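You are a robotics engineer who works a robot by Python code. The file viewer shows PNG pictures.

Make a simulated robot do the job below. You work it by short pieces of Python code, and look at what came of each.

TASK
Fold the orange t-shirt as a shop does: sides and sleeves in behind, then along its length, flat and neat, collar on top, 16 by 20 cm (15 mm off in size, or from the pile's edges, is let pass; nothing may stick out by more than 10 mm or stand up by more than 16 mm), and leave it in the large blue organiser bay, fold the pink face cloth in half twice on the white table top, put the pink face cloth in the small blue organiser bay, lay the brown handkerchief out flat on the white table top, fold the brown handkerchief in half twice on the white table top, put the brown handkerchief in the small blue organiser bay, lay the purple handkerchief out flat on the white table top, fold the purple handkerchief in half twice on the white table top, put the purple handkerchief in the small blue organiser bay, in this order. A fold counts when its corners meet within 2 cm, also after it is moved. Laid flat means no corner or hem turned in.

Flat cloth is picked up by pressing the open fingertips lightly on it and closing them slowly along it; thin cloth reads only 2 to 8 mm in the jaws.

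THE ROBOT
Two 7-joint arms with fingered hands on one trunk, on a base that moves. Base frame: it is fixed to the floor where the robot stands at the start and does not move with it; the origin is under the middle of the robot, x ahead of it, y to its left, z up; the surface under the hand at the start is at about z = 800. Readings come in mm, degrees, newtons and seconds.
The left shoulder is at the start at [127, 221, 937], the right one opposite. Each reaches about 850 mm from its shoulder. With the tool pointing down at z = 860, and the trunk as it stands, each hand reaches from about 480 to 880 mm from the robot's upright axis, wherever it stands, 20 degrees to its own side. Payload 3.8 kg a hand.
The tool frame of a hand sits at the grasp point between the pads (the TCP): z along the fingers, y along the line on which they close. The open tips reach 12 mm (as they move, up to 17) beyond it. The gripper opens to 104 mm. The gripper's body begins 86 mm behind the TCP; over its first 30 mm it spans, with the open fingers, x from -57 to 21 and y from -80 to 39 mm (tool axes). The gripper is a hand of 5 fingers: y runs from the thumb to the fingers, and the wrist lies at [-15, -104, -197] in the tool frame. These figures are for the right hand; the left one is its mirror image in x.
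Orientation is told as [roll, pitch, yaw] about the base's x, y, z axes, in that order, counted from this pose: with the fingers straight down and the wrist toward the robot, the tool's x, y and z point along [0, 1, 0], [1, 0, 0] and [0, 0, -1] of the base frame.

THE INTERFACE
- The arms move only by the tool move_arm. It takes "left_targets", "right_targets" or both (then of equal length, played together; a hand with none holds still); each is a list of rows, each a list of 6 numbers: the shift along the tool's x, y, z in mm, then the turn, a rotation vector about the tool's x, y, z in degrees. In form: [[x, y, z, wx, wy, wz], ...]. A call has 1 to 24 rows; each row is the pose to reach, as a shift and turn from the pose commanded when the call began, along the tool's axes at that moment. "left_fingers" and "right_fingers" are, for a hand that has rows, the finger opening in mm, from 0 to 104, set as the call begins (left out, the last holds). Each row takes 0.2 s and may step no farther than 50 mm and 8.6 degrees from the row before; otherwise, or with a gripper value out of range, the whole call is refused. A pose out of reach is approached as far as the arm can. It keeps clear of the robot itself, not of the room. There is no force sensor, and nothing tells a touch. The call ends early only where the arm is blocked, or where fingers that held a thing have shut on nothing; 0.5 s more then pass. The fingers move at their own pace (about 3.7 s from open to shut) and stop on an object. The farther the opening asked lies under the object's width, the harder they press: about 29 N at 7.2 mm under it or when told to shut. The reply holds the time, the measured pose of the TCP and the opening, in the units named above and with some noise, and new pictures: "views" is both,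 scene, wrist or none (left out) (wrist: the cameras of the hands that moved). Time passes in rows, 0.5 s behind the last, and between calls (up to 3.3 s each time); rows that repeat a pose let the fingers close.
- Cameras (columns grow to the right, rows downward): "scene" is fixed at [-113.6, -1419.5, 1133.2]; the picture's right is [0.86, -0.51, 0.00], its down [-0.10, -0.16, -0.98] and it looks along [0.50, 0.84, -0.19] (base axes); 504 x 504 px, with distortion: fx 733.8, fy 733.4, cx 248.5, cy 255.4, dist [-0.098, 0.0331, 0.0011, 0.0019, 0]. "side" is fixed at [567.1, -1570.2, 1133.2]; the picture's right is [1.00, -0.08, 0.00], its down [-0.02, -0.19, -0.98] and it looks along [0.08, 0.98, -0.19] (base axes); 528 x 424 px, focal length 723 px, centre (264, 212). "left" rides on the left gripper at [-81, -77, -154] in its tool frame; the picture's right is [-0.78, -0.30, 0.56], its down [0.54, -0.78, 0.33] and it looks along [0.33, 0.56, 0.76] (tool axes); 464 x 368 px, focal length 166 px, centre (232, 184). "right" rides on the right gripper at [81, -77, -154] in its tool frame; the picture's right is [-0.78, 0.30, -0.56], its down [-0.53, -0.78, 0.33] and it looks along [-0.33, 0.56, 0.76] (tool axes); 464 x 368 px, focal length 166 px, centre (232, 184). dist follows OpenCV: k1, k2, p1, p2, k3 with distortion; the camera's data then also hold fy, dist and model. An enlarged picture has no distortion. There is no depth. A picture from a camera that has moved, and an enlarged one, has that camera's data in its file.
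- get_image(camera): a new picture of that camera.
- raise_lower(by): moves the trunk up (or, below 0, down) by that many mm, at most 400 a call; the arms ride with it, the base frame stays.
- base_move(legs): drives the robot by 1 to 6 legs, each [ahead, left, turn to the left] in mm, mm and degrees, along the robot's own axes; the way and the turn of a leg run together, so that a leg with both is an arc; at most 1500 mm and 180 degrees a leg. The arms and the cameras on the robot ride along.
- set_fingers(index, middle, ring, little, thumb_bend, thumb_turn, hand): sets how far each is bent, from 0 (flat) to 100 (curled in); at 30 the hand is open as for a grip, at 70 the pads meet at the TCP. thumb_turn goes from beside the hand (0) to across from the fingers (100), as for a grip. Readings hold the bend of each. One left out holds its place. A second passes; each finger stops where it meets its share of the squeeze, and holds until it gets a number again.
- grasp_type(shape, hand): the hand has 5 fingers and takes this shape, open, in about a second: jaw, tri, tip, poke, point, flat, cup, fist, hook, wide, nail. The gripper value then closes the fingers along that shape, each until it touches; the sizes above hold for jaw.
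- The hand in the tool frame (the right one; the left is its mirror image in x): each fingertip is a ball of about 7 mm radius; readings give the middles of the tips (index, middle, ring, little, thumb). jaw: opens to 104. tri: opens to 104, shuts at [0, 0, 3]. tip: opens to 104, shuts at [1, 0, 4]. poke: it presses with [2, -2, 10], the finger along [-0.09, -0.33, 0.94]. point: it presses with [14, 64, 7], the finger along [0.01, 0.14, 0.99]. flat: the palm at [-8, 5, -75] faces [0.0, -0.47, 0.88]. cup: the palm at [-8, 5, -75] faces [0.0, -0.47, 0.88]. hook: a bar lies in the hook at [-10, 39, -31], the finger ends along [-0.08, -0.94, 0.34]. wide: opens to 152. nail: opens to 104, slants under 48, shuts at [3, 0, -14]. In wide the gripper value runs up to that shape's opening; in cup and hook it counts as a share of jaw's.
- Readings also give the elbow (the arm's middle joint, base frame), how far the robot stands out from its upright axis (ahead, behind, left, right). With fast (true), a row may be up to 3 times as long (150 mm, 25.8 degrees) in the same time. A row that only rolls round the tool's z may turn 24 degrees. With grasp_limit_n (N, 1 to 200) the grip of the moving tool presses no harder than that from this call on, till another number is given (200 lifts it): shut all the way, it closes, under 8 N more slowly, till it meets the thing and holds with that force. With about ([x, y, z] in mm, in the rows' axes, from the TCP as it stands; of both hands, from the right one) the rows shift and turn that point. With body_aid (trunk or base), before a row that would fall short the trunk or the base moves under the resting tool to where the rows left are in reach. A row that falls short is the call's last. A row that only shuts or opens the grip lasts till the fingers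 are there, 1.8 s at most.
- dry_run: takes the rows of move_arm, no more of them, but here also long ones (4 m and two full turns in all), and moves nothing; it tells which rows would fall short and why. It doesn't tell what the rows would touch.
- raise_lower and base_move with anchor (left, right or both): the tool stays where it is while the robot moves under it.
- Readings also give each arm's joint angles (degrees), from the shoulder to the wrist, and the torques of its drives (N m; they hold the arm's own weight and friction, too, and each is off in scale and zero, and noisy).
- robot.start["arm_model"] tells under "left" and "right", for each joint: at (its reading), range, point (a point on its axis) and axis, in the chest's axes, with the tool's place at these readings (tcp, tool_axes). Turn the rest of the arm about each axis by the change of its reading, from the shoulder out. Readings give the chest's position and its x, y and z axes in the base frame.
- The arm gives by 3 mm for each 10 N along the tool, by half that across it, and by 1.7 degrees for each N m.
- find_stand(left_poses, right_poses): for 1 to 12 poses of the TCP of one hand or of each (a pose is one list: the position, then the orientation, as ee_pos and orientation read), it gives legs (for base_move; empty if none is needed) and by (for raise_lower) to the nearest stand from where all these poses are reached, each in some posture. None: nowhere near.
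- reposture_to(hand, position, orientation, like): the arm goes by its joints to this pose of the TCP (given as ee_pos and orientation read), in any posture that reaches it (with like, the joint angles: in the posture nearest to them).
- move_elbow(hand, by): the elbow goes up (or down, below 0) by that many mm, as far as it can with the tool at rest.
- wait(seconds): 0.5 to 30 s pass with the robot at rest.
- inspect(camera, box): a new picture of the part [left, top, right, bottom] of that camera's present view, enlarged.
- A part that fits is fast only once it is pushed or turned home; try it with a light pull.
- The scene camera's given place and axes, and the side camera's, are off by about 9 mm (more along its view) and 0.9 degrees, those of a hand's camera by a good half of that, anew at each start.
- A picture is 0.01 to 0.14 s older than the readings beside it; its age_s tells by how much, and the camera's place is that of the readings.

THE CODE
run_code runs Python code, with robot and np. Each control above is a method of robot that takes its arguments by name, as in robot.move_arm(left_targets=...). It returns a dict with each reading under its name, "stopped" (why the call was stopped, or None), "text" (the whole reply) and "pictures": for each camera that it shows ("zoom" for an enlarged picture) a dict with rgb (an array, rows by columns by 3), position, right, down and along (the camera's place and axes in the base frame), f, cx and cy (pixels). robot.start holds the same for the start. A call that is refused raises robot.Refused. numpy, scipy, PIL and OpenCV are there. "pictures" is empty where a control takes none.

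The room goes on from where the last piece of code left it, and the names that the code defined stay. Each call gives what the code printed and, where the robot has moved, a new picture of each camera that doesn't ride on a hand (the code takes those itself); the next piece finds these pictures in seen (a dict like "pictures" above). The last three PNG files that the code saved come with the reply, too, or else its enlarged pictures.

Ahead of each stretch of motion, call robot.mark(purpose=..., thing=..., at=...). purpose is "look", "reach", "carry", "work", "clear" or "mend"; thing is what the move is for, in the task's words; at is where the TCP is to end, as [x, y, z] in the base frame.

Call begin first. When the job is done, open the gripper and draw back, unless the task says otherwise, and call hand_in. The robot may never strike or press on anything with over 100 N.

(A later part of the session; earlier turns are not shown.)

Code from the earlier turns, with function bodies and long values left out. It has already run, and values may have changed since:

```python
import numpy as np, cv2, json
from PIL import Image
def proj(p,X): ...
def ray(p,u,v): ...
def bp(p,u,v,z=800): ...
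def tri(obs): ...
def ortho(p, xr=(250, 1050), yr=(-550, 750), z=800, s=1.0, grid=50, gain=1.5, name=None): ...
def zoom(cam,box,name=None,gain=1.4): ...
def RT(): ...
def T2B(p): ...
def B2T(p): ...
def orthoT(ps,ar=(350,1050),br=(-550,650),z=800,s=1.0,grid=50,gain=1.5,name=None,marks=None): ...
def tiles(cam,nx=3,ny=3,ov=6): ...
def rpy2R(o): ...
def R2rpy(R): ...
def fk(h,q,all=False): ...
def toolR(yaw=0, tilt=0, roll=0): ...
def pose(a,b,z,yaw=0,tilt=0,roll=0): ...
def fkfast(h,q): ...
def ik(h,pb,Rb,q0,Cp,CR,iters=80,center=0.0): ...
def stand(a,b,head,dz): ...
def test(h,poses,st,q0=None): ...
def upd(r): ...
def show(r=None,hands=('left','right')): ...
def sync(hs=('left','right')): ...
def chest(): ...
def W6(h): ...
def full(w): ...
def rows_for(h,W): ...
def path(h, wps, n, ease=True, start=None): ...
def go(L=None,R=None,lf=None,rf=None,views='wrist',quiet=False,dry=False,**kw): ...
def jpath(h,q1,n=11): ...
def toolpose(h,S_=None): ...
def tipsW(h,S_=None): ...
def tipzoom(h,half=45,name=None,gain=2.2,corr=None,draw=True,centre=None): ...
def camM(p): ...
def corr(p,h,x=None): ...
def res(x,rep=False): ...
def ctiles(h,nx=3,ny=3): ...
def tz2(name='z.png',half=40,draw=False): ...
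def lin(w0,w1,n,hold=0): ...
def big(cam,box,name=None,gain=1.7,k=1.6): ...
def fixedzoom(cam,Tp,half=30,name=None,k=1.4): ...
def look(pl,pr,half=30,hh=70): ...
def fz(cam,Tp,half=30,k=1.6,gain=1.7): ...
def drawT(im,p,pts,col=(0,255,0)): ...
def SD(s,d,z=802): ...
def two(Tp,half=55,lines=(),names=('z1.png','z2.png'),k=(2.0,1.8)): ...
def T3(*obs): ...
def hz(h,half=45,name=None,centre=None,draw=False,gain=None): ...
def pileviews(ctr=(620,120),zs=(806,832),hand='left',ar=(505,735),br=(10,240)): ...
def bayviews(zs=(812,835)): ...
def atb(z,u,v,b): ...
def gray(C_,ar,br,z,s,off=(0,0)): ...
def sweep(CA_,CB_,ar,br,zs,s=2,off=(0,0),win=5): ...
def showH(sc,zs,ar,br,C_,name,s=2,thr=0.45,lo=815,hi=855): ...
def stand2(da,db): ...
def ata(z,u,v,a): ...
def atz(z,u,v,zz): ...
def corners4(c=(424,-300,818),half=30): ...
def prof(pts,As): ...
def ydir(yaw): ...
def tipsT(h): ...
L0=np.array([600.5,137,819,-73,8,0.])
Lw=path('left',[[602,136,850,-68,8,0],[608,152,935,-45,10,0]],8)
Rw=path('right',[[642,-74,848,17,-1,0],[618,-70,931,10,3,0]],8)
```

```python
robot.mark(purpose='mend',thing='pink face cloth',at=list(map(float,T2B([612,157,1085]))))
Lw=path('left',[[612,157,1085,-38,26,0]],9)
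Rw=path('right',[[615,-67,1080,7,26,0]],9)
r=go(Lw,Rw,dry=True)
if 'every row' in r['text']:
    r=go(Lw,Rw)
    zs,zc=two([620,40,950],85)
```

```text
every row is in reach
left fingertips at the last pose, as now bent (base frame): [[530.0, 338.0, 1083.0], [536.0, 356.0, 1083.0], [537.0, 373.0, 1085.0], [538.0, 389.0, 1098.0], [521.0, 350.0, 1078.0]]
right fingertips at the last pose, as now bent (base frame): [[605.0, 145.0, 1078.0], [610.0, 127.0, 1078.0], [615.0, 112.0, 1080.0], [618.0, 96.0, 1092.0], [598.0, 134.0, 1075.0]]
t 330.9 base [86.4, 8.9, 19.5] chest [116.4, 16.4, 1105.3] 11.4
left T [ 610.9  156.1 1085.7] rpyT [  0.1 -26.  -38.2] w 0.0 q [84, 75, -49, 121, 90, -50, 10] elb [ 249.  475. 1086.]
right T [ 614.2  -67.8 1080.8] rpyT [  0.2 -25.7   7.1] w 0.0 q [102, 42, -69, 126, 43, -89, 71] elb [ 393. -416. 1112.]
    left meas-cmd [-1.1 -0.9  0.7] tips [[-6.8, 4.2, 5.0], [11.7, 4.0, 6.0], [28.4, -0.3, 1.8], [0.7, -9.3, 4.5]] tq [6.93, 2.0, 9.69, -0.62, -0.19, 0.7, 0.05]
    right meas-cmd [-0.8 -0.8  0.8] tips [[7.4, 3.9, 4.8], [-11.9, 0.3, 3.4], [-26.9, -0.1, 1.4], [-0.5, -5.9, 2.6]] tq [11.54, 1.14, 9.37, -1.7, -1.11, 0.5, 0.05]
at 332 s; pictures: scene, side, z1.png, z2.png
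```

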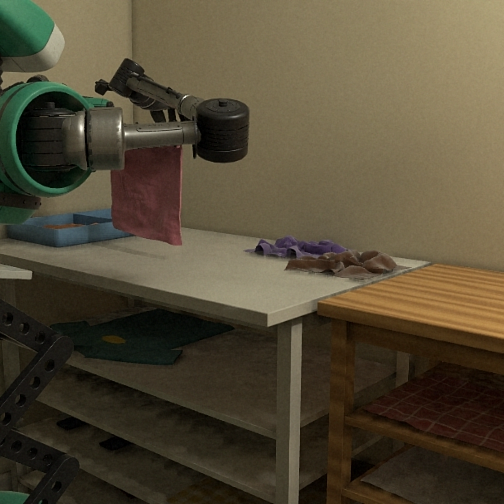

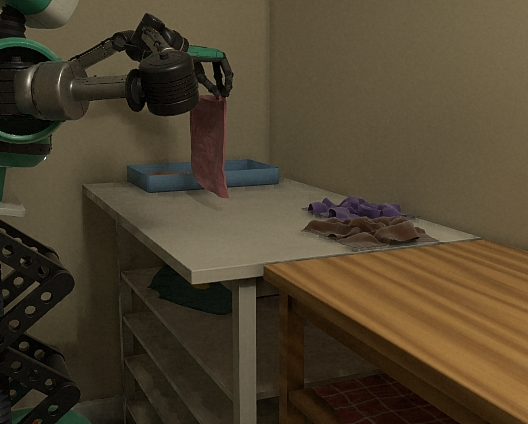

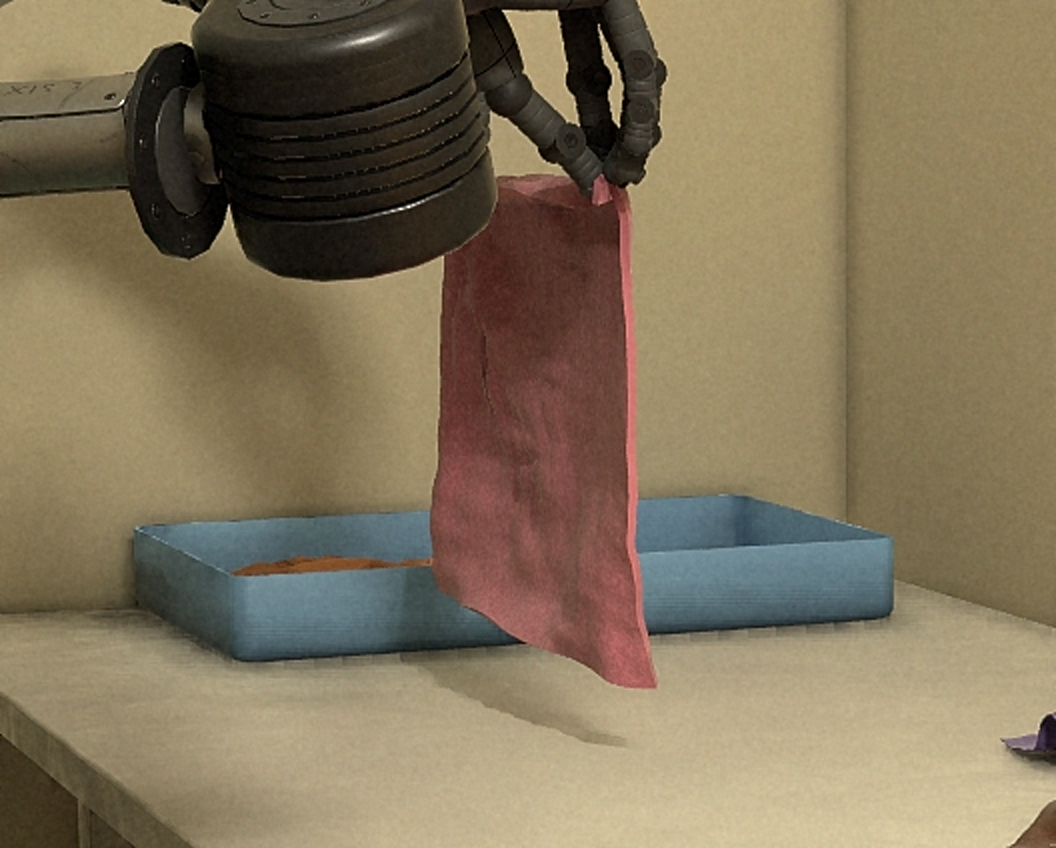

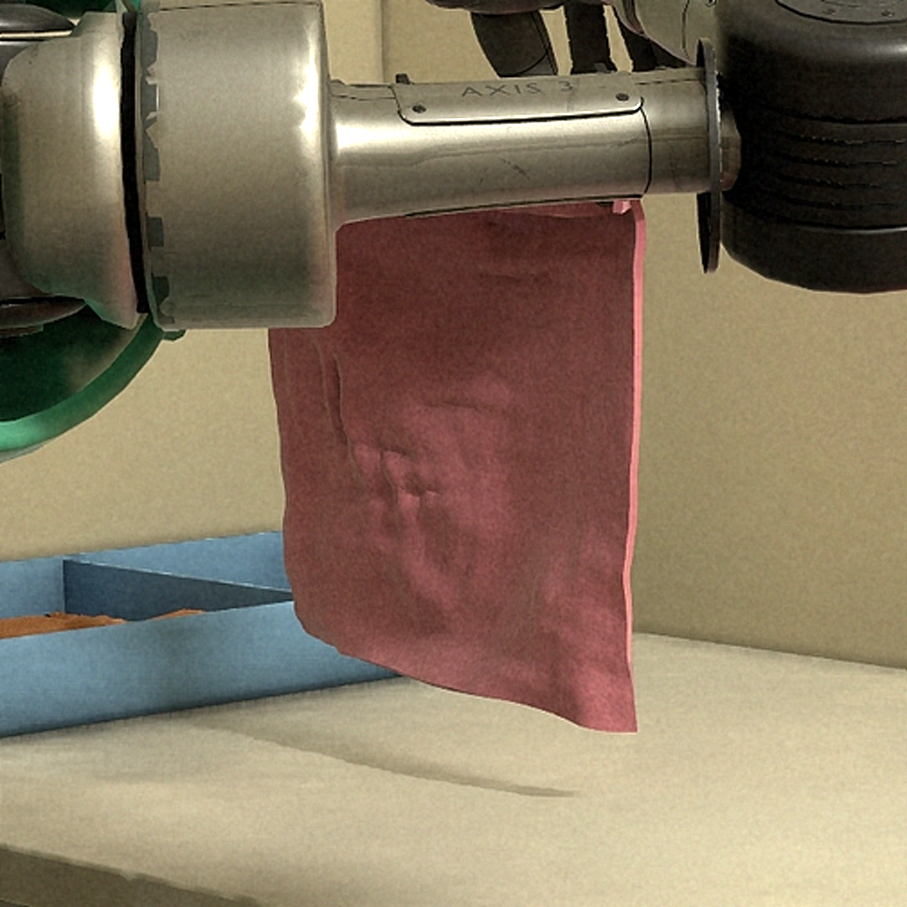

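```python
T3((zs,655,686),(zc,636,731))
robot.mark(purpose='work',thing='pink face cloth',at=list(map(float,T2B([800,172,897]))))
prof=[(597,1070,26),(595,1054,25),(612,1043,24),(640,1031,22),(695,997,18),(752,948,14),(797,893,10)]
Lw=path('left',[[a-2,172 if i else 168,z+5,-38,t,0] for i,(a,z,t) in enumerate(prof)],20)
Rw=path('right',[[a,-52 if i else -56,z,7,t,0] for i,(a,z,t) in enumerate(prof)],20)
r=go(Lw,Rw,dry=True)
if 'every row' in r['text']:
    r=go(Lw,Rw)
    zs,zc=two([700,55,840],55)
    tl=ctiles('left'); orthoT(tl,(520,860),(-150,270),809,2.2,50,1.8,'oL.png')
```

```text
[654.7 -38.4 827.6] [array([-0.2,  2.6]), array([ 0.2, -2.9])]
every row is in reach
left fingertips at the last pose, as now bent (base frame): [[697.0, 412.0, 895.0], [704.0, 430.0, 894.0], [705.0, 447.0, 898.0], [709.0, 461.0, 912.0], [687.0, 425.0, 893.0]]
right fingertips at the last pose, as now bent (base frame): [[771.0, 218.0, 889.0], [776.0, 200.0, 891.0], [782.0, 185.0, 892.0], [789.0, 171.0, 906.0], [765.0, 207.0, 889.0]]
t 336.8 base [86.4, 8.9, 19.5] chest [116.6, 16.4, 1105.4] 11.4
left T [794.1 171.9 898.5] rpyT [ -0.1 -10.2 -38.1] w 0.0 q [82, 40, -61, 68, 84, -54, -19] elb [ 384.  367. 1032.]
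right T [796.6 -52.9 893. ] rpyT [ -0.1 -10.1   6.8] w 0.0 q [91, 22, -79, 74, 43, -62, 53] elb [ 436. -323. 1052.]
    left meas-cmd [-0.9 -0.1  0.5] tips [[-6.8, 4.2, 5.0], [11.7, 4.0, 6.0], [28.4, -0.3, 1.8], [0.7, -9.3, 4.5]] tq [11.54, 1.89, 9.45, 1.7, 0.26, 0.55, -0.01]
    right meas-cmd [-0.4 -0.9  0. ] tips [[7.4, 3.9, 4.8], [-11.9, 0.3, 3.4], [-26.9, -0.1, 1.4], [-0.5, -5.9, 2.6]] tq [15.43, 2.11, 9.75, 2.05, -0.76, 0.51, 0.05]
at 337 s; pictures: scene, side, z1.png, z2.png, oL.png
```

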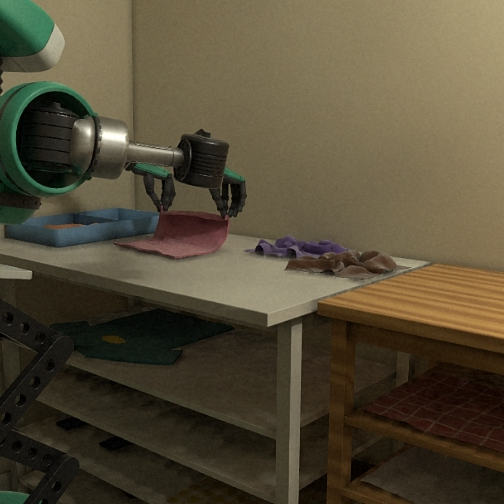

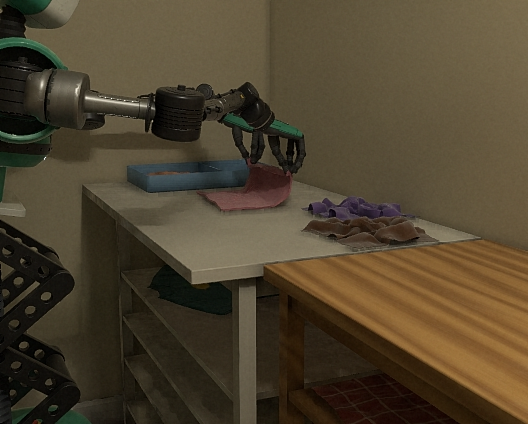

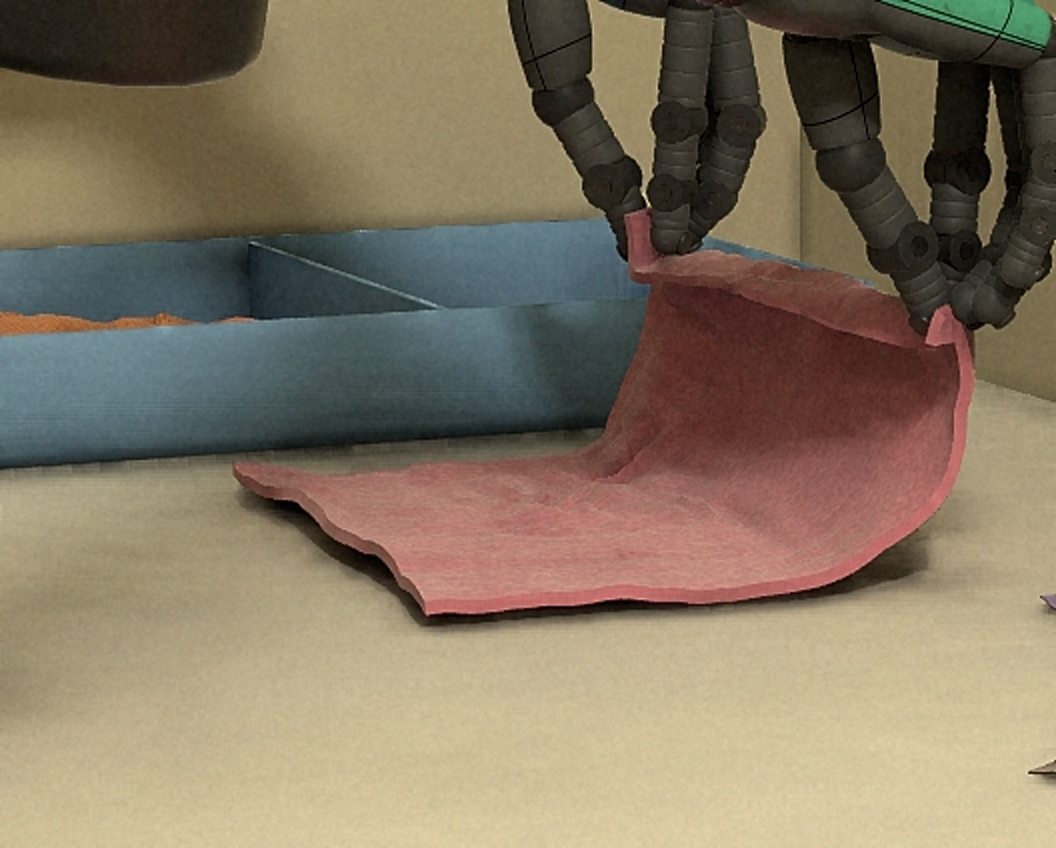

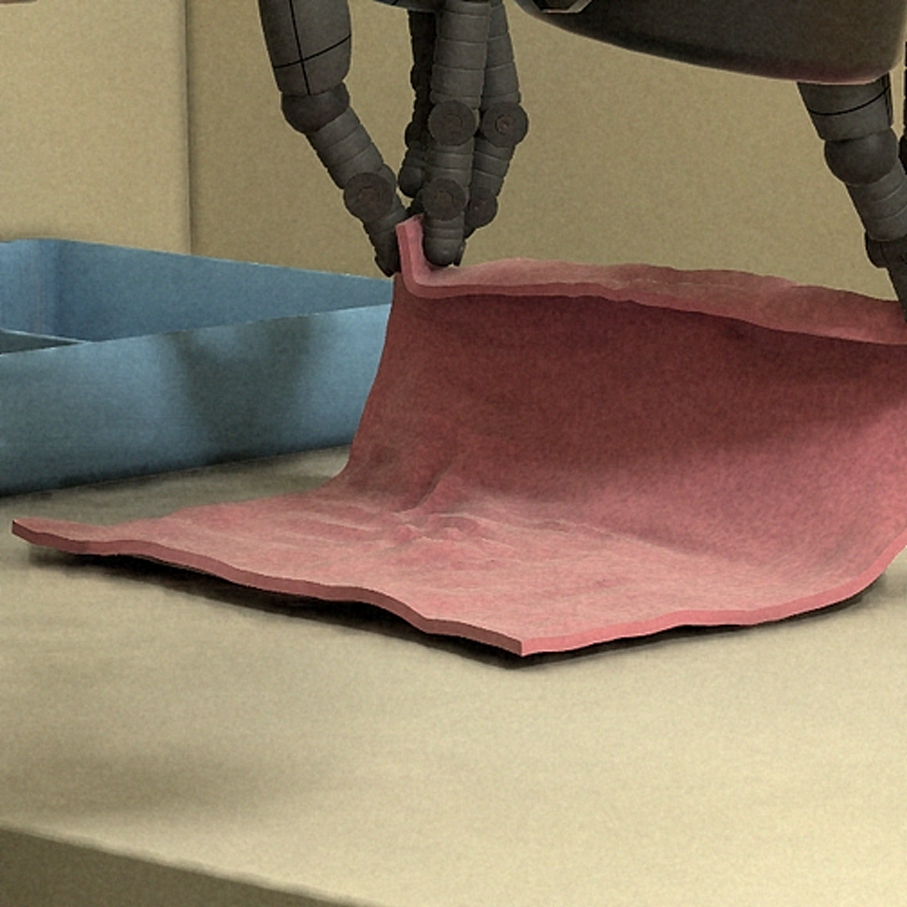

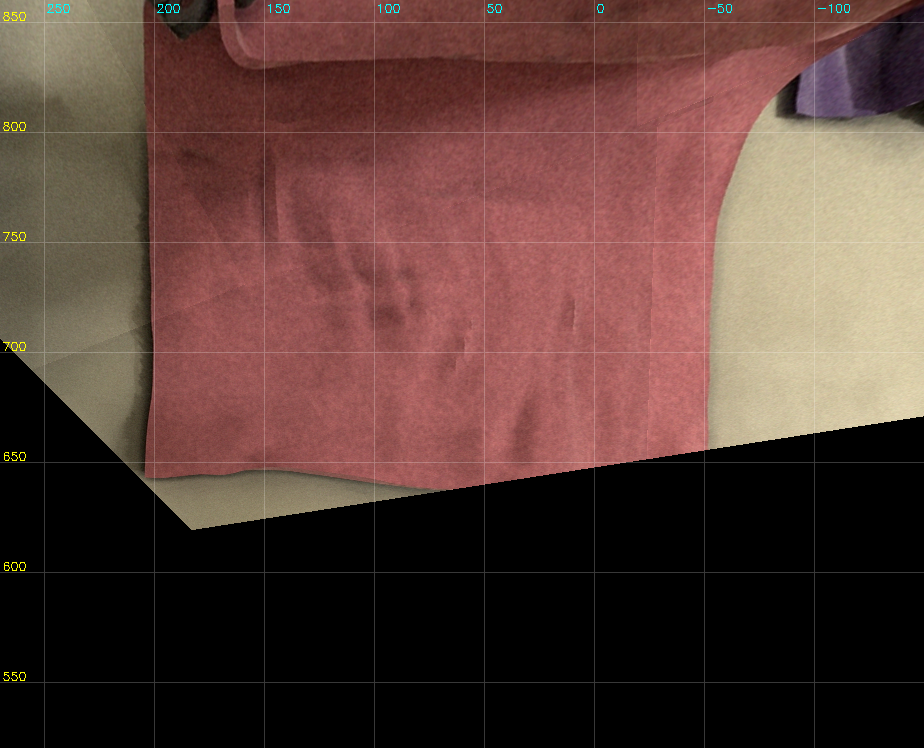

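```python
tr=ctiles('right'); orthoT(tr,(520,860),(-150,270),803,2.2,50,1.6,'oR.png')
print('near R');T3((zs,427,607),(zc,522,647))
print('near L');T3((zs,236,468),(zc,15,526))
print('held L');T3((zs,628,216),(zc,400,225))
print(np.round(tipsT('left'),1)); print(np.round(tipsT('right'),1))
hz('right',45,'hr.png'); hz('left',45,'hl.png')
```

```text
near R
[623.  -51.9 803.7] [array([-0.2, -0.8]), array([0.5, 0.6])]
near L
[647.2 208.9 806.8] [array([-0.3,  0.4]), array([ 0.4, -0.6])]
held L
[785.9 175.3 894.4] [array([-0.2, -0.6]), array([0.5, 0.5])]
[[793.9 163.5 894.3]
 [805.3 178.  893.3]
 [811.7 194.2 896.6]
 [820.6 206.1 911.9]
 [788.  177.6 892.4]]
[[800.3 -45.  888.9]
 [798.9 -64.6 889.7]
 [799.9 -79.6 891.7]
 [800.8 -95.8 905.2]
 [791.3 -54.1 889.4]]
at 337 s; pictures: oR.png, hr.png, hl.png
```

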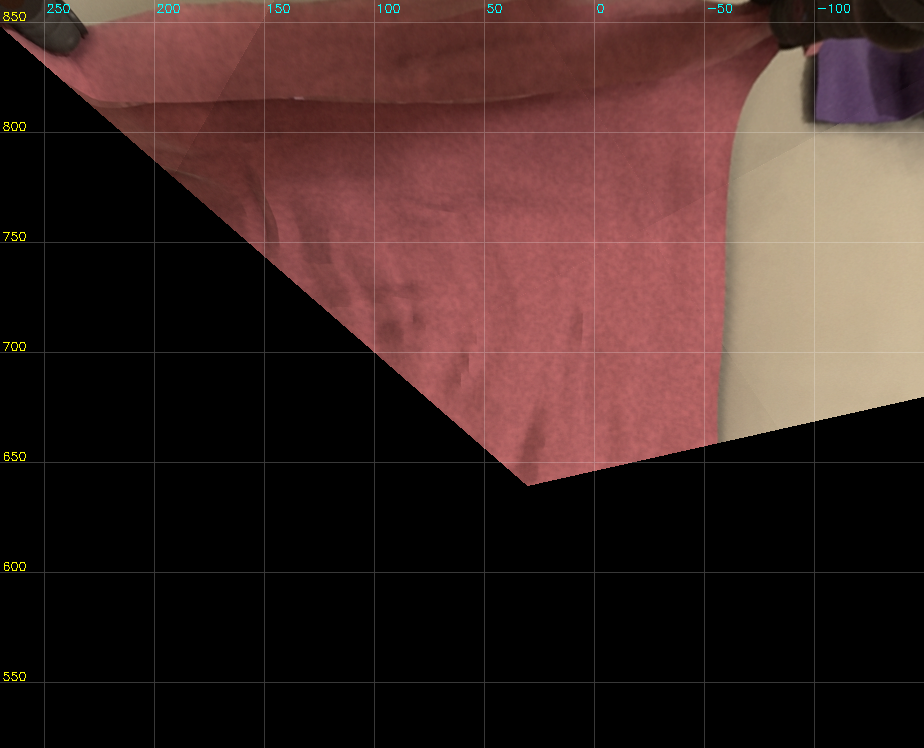

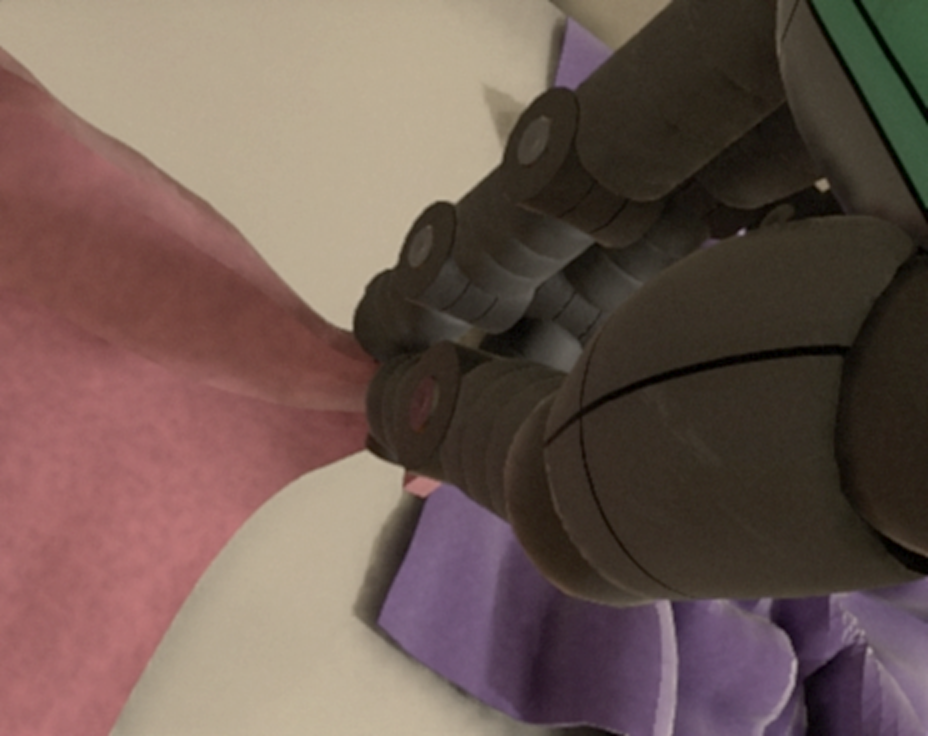

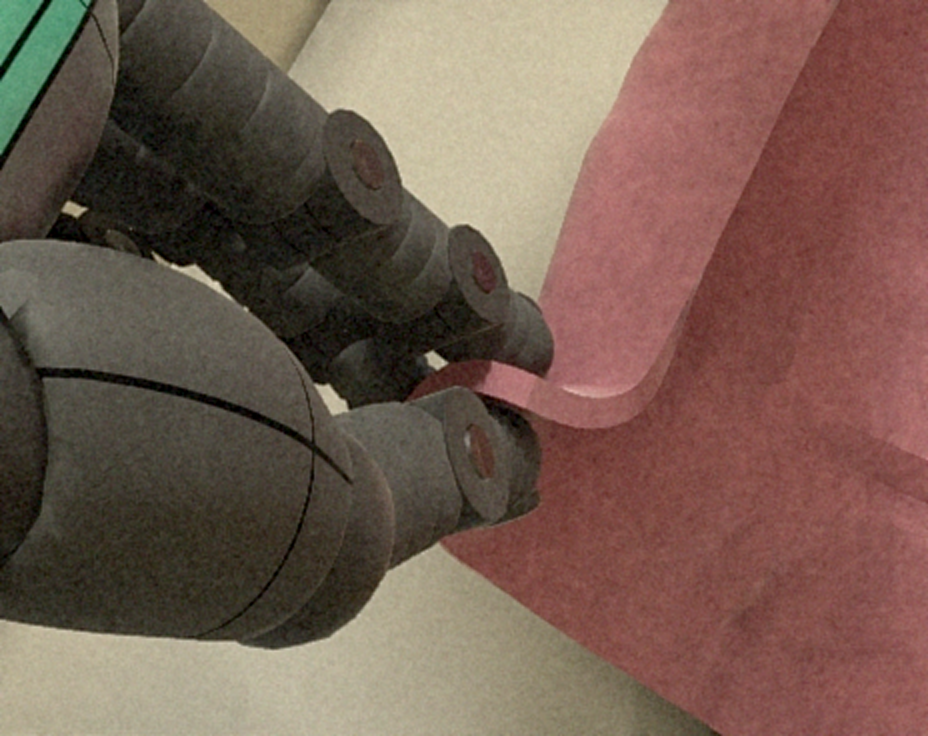

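```python
robot.mark(purpose='work',thing='pink face cloth',at=list(map(float,T2B([657,184,836]))))
Lw=path('left',[[768,175,906,-45,9,0],[730,179,898,-54,8,0],[690,182,872,-63,8,0],[659,184,838,-70,8,0]],12)
Rw=path('right',[[764,-49,901,6,8,0],[720,-44,893,5,5,0],[676,-41,866,4,3,0],[642,-39,832,3,1,0]],12)
r=go(Lw,Rw,dry=True)
if 'every row' in r['text']:
    r=go(Lw,Rw)
    zs,zc=two([680,70,820],45)
    tl=ctiles('left'); orthoT(tl,(560,820),(-110,250),815,2.6,20,2.0,'oL.png')
```

```text
every row is in reach
left fingertips at the last pose, as now bent (base frame): [[560.0, 380.0, 834.0], [575.0, 392.0, 833.0], [585.0, 405.0, 838.0], [596.0, 415.0, 852.0], [558.0, 396.0, 833.0]]
right fingertips at the last pose, as now bent (base frame): [[620.0, 179.0, 828.0], [624.0, 162.0, 830.0], [629.0, 146.0, 832.0], [637.0, 132.0, 845.0], [613.0, 169.0, 829.0]]
t 340.0 base [86.4, 8.9, 19.5] chest [116.9, 16.6, 1104.4] 11.5
left T [658.3 184.2 838.7] rpyT [ -0.1  -8.2 -69.8] w 0.0 q [68, 55, -56, 86, 105, -63, -52] elb [ 318.  425. 1006.]
right T [641.3 -39.  832.5] rpyT [-0.1 -1.1  3.1] w 0.0 q [85, 31, -84, 105, 40, -80, 73] elb [ 413. -366. 1025.]
    left meas-cmd [-0.7  0.2  0.7] tips [[-6.8, 4.2, 5.0], [12.4, 3.0, 4.8], [28.4, -0.3, 1.8], [0.7, -9.3, 4.5]] tq [9.54, 2.89, 9.83, 1.63, 0.72, 0.35, -0.02]
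    right meas-cmd [-0.7 -0.   0.5] tips [[7.4, 3.9, 4.8], [-11.9, 0.3, 3.4], [-26.9, -0.1, 1.4], [-0.5, -5.9, 2.6]] tq [12.89, 1.59, 10.14, 1.88, -0.8, 0.21, 0.04]
at 340 s; pictures: scene, side, z1.png, z2.png, oL.png
```

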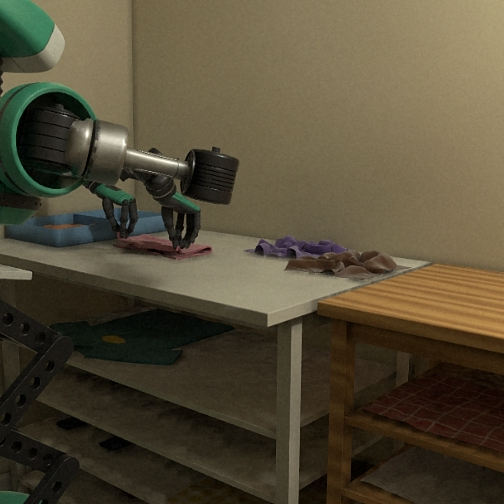

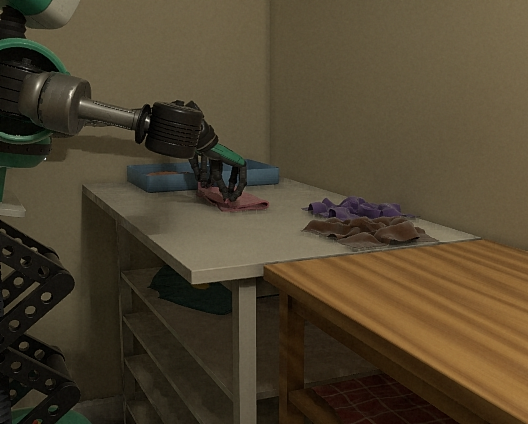

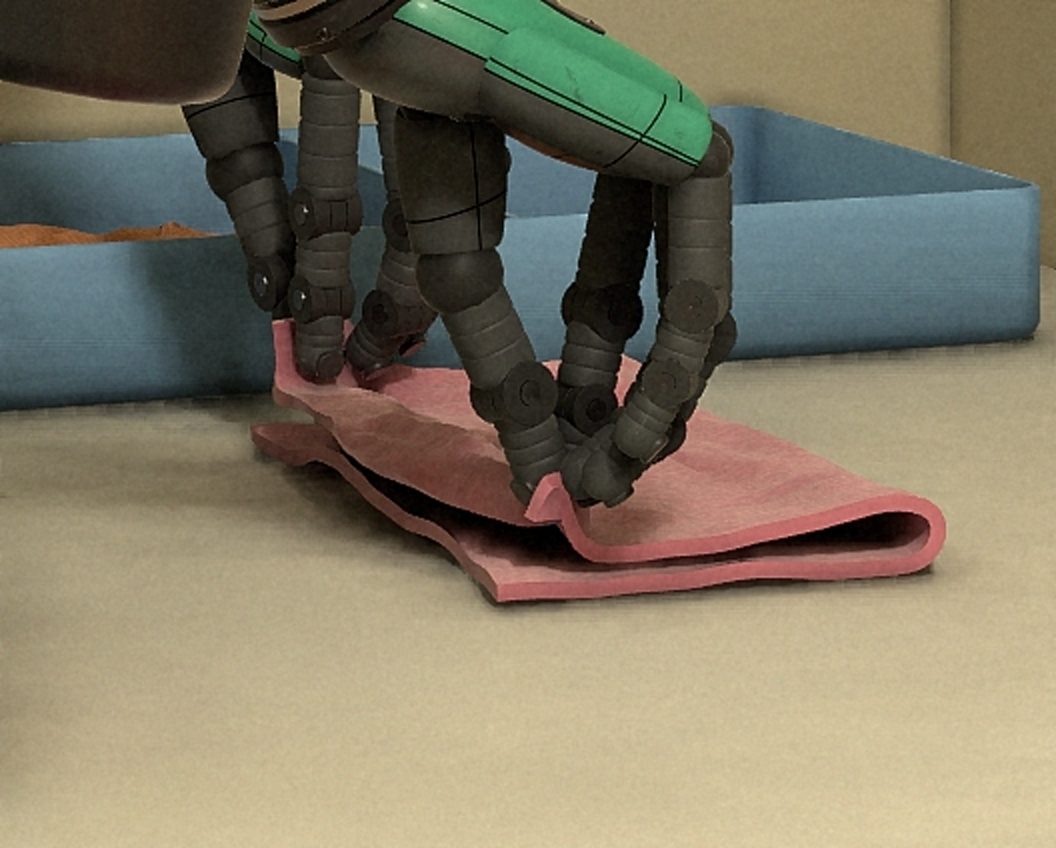

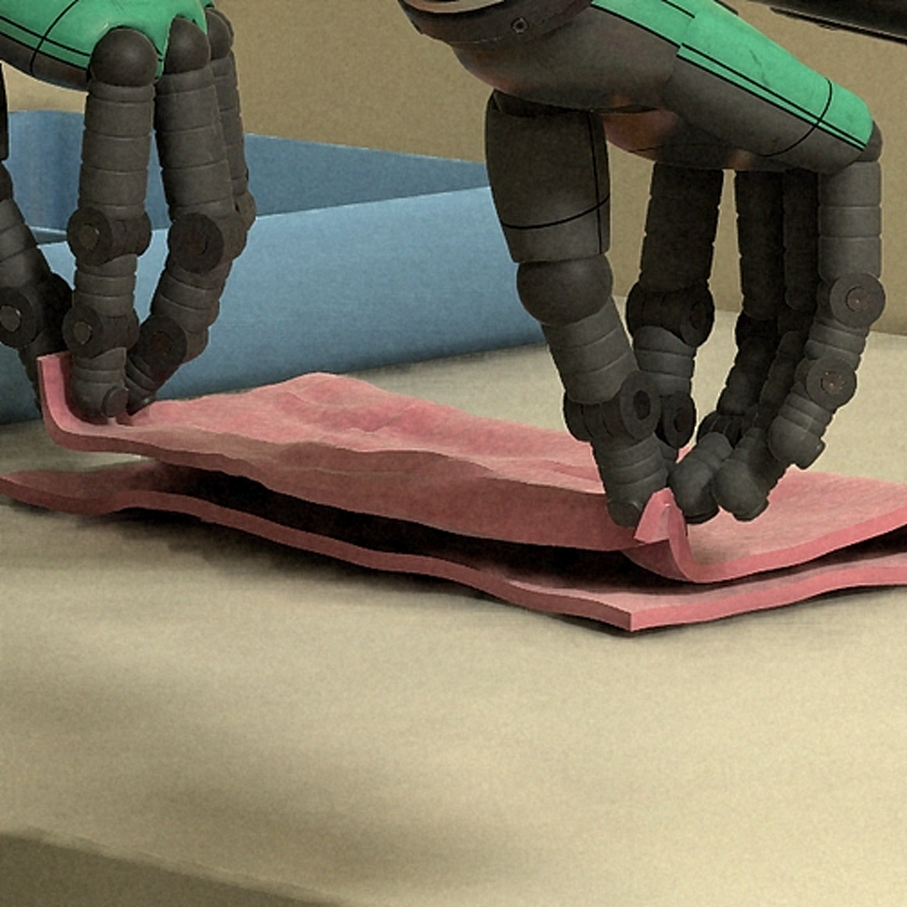

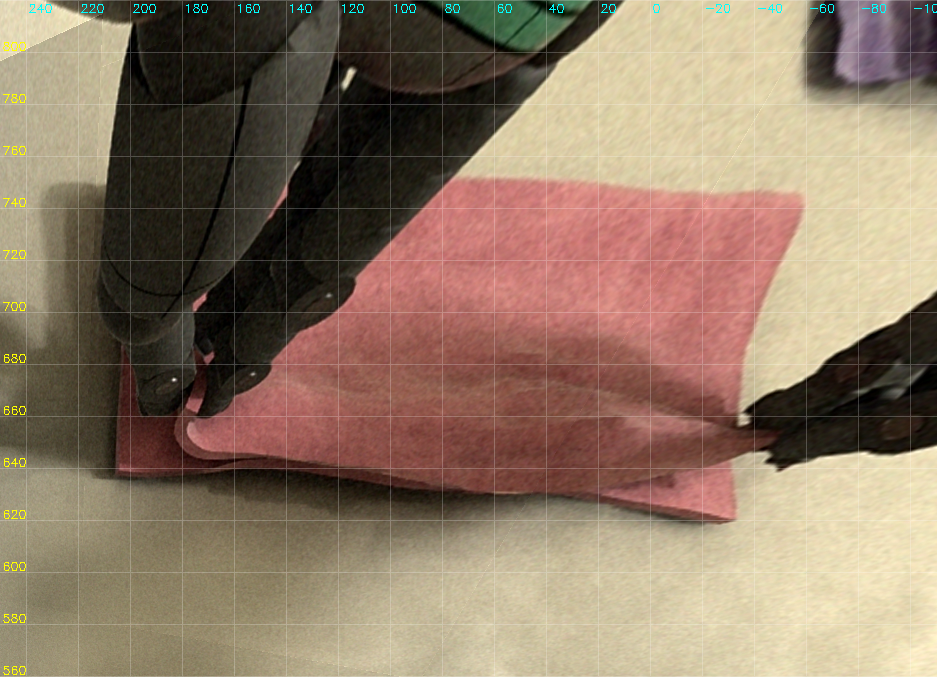

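```python
robot.mark(purpose='clear',thing='pink face cloth',at=list(map(float,T2B([657,197,850]))))
r=go([[657,185,833,-70,6,0]],[[643,-39,828,3,0,0]],views=None,quiet=True) if False else None
Lw=[[657,185,834,-70,6,0],[657,186,833,-70,4,0],[657,188,833,-70,2,0],[657,191,834,-71,1,0],[657,195,836,-72,0,0],[657,200,840,-73,0,0],[659,204,849,-75,0,0]]+list(path('left',[[675,200,866,-83,0,0],[698,183,862,-93,1,0]],6,start=[659,204,849,-75,0,0]))
Rw=[[643,-39,829,3,0,0],[643,-39,828,3,0,0],[642,-39,828,3,0,0],[641,-39,829,3,0,0],[639,-39,831,3,0,0],[636,-39,837,3,0,0],[634,-41,850,3,0,0]]+list(path('right',[[630,-80,885,4,3,0],[625,-235,915,8,8,0]],6,start=[634,-41,850,3,0,0],ease=False))
r=go(Lw,Rw,lf=34,rf=28)
zs,zc=two([690,70,815],45)
tl=ctiles('left'); orthoT(tl,(580,820),(-100,260),815,2.6,20,2.0,'oL.png')
```

```text
t 343.2 base [86.4, 8.9, 19.6] chest [116.5, 17.0, 1105.1] 11.4
left T [696.9 183.2 862.7] rpyT [ -0.   -1.  -92.9] w 34.1 q [82, 35, -59, 57, 103, -88, -76] elb [ 394.  350. 1029.]
right T [ 624.2 -235.3  915.4] rpyT [-0.1 -8.   8. ] w 28.6 q [86, 72, -73, 125, 53, -63, 52] elb [ 274. -511. 1074.]
    left meas-cmd [-1.1  0.2  0.7] tips [[-5.9, 24.2, 4.5], [10.7, 24.3, 3.9], [26.1, 25.5, -0.3], [-0.4, -24.7, 3.4]] tq [11.19, 1.38, 7.9, 2.12, 1.09, 0.15, 0.02]
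    right meas-cmd [-0.8 -0.3  0.4] tips [[5.4, 21.1, 3.9], [-11.8, 21.8, 3.7], [-27.4, 21.0, 1.1], [-0.2, -21.6, 3.7]] tq [8.96, 3.21, 10.04, 0.86, -0.77, 0.46, 0.13]
at 343 s; pictures: scene, side, z1.png, z2.png, oL.png
```

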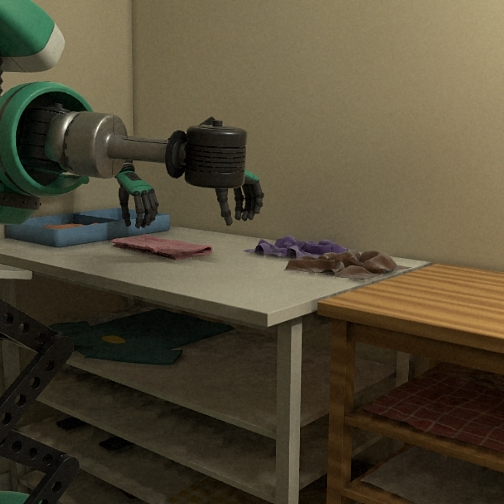

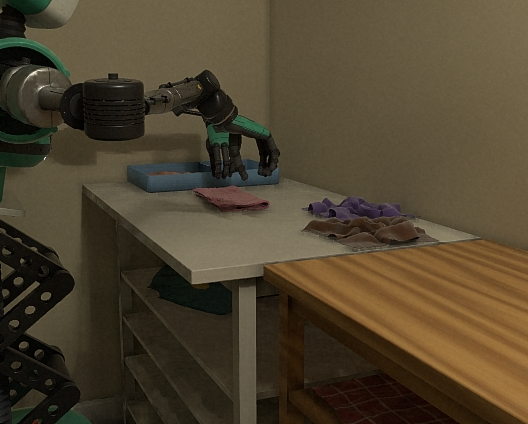

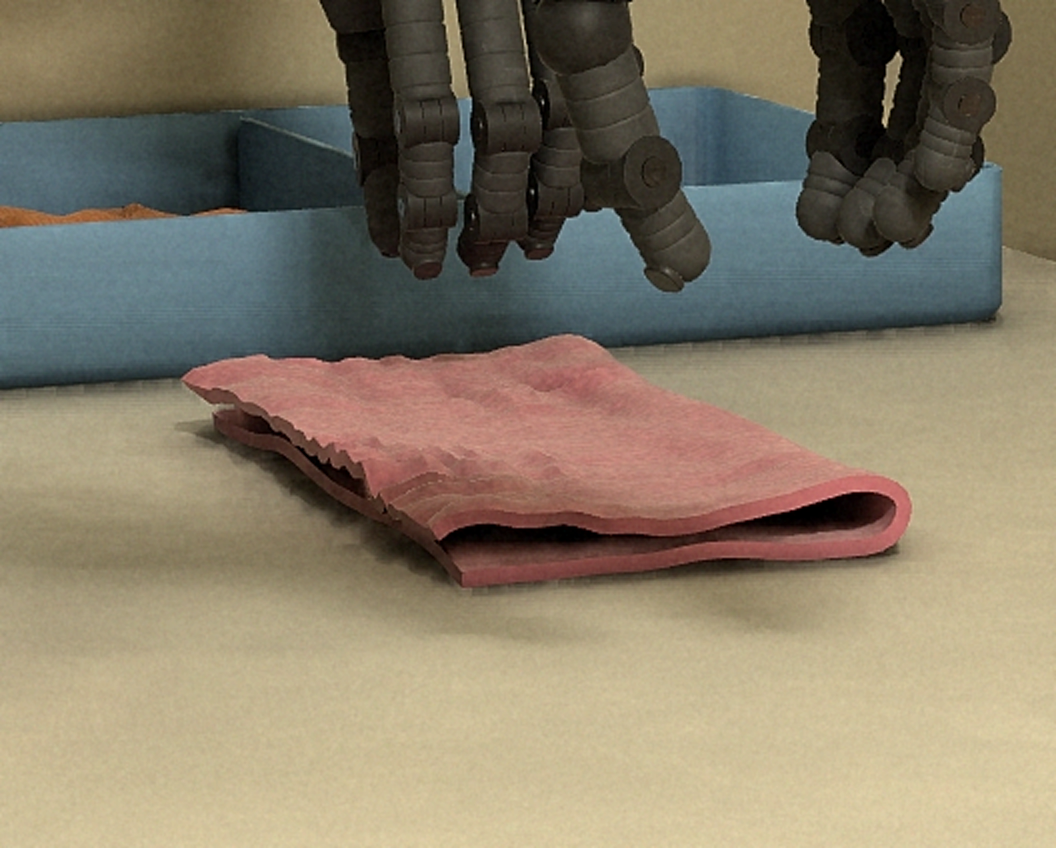

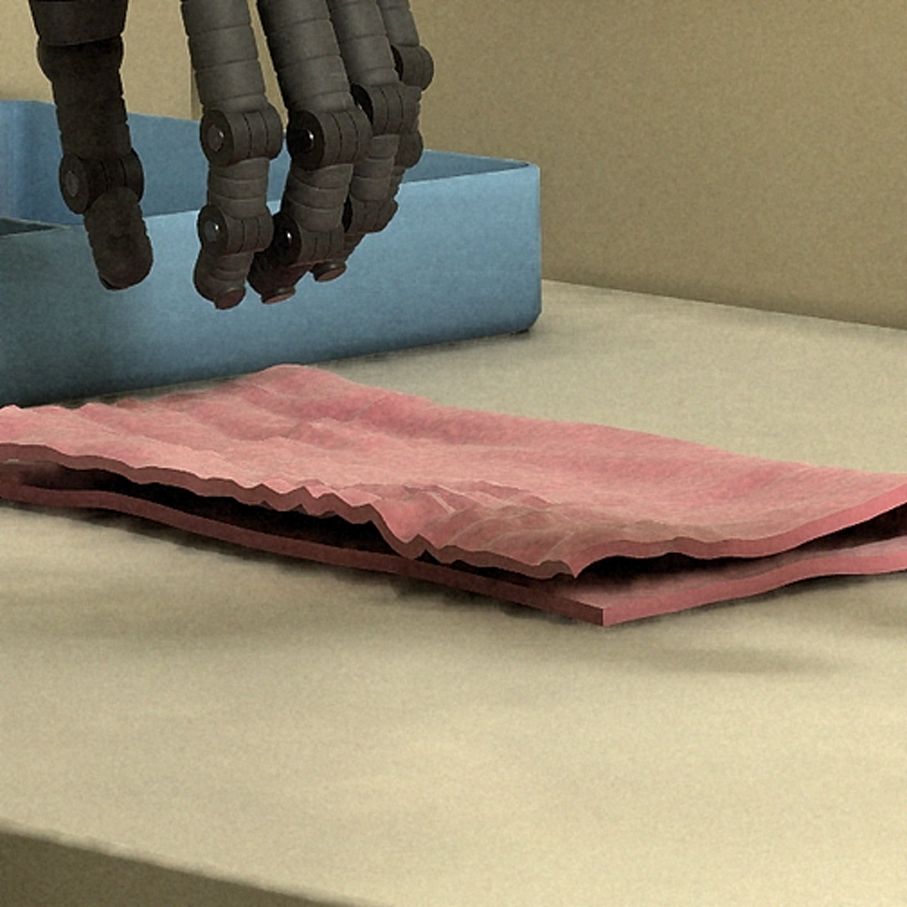

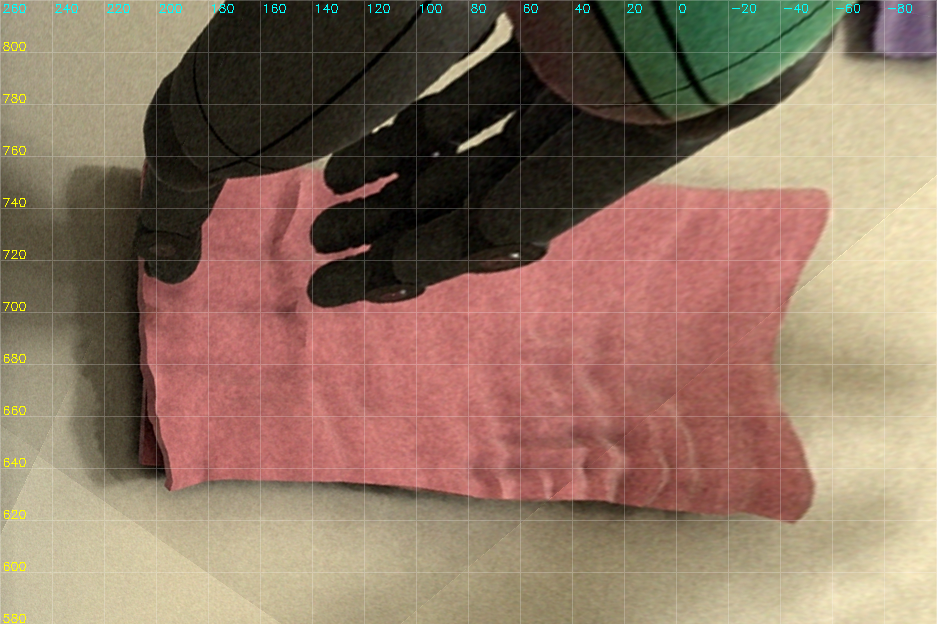

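```python
zsR,imR=fz('side',[630,-50,810],20,2.0); zcR,imR2=fz('scene',[630,-50,810],20,1.8)
zsL,imL=fz('side',[645,200,815],20,2.0); zcL,imL2=fz('scene',[645,200,815],20,1.8)
def sbs(ims,name):
    h=max(i.shape[0] for i in ims); Image.fromarray(np.hstack([np.pad(i,((0,h-i.shape[0]),(0,0),(0,0))) for i in ims])).save(name)
sbs([imR,imR2],'z0.png'); sbs([imL,imL2],'z1.png'); print(imR.shape,imR2.shape)
tr=ctiles('right'); orthoT(tr,(580,820),(-100,260),809,2.6,20,1.7,'oR.png')
```

```text
(848, 1056, 3) (907, 907, 3)
at 343 s; pictures: z0.png, z1.png, oR.png
```

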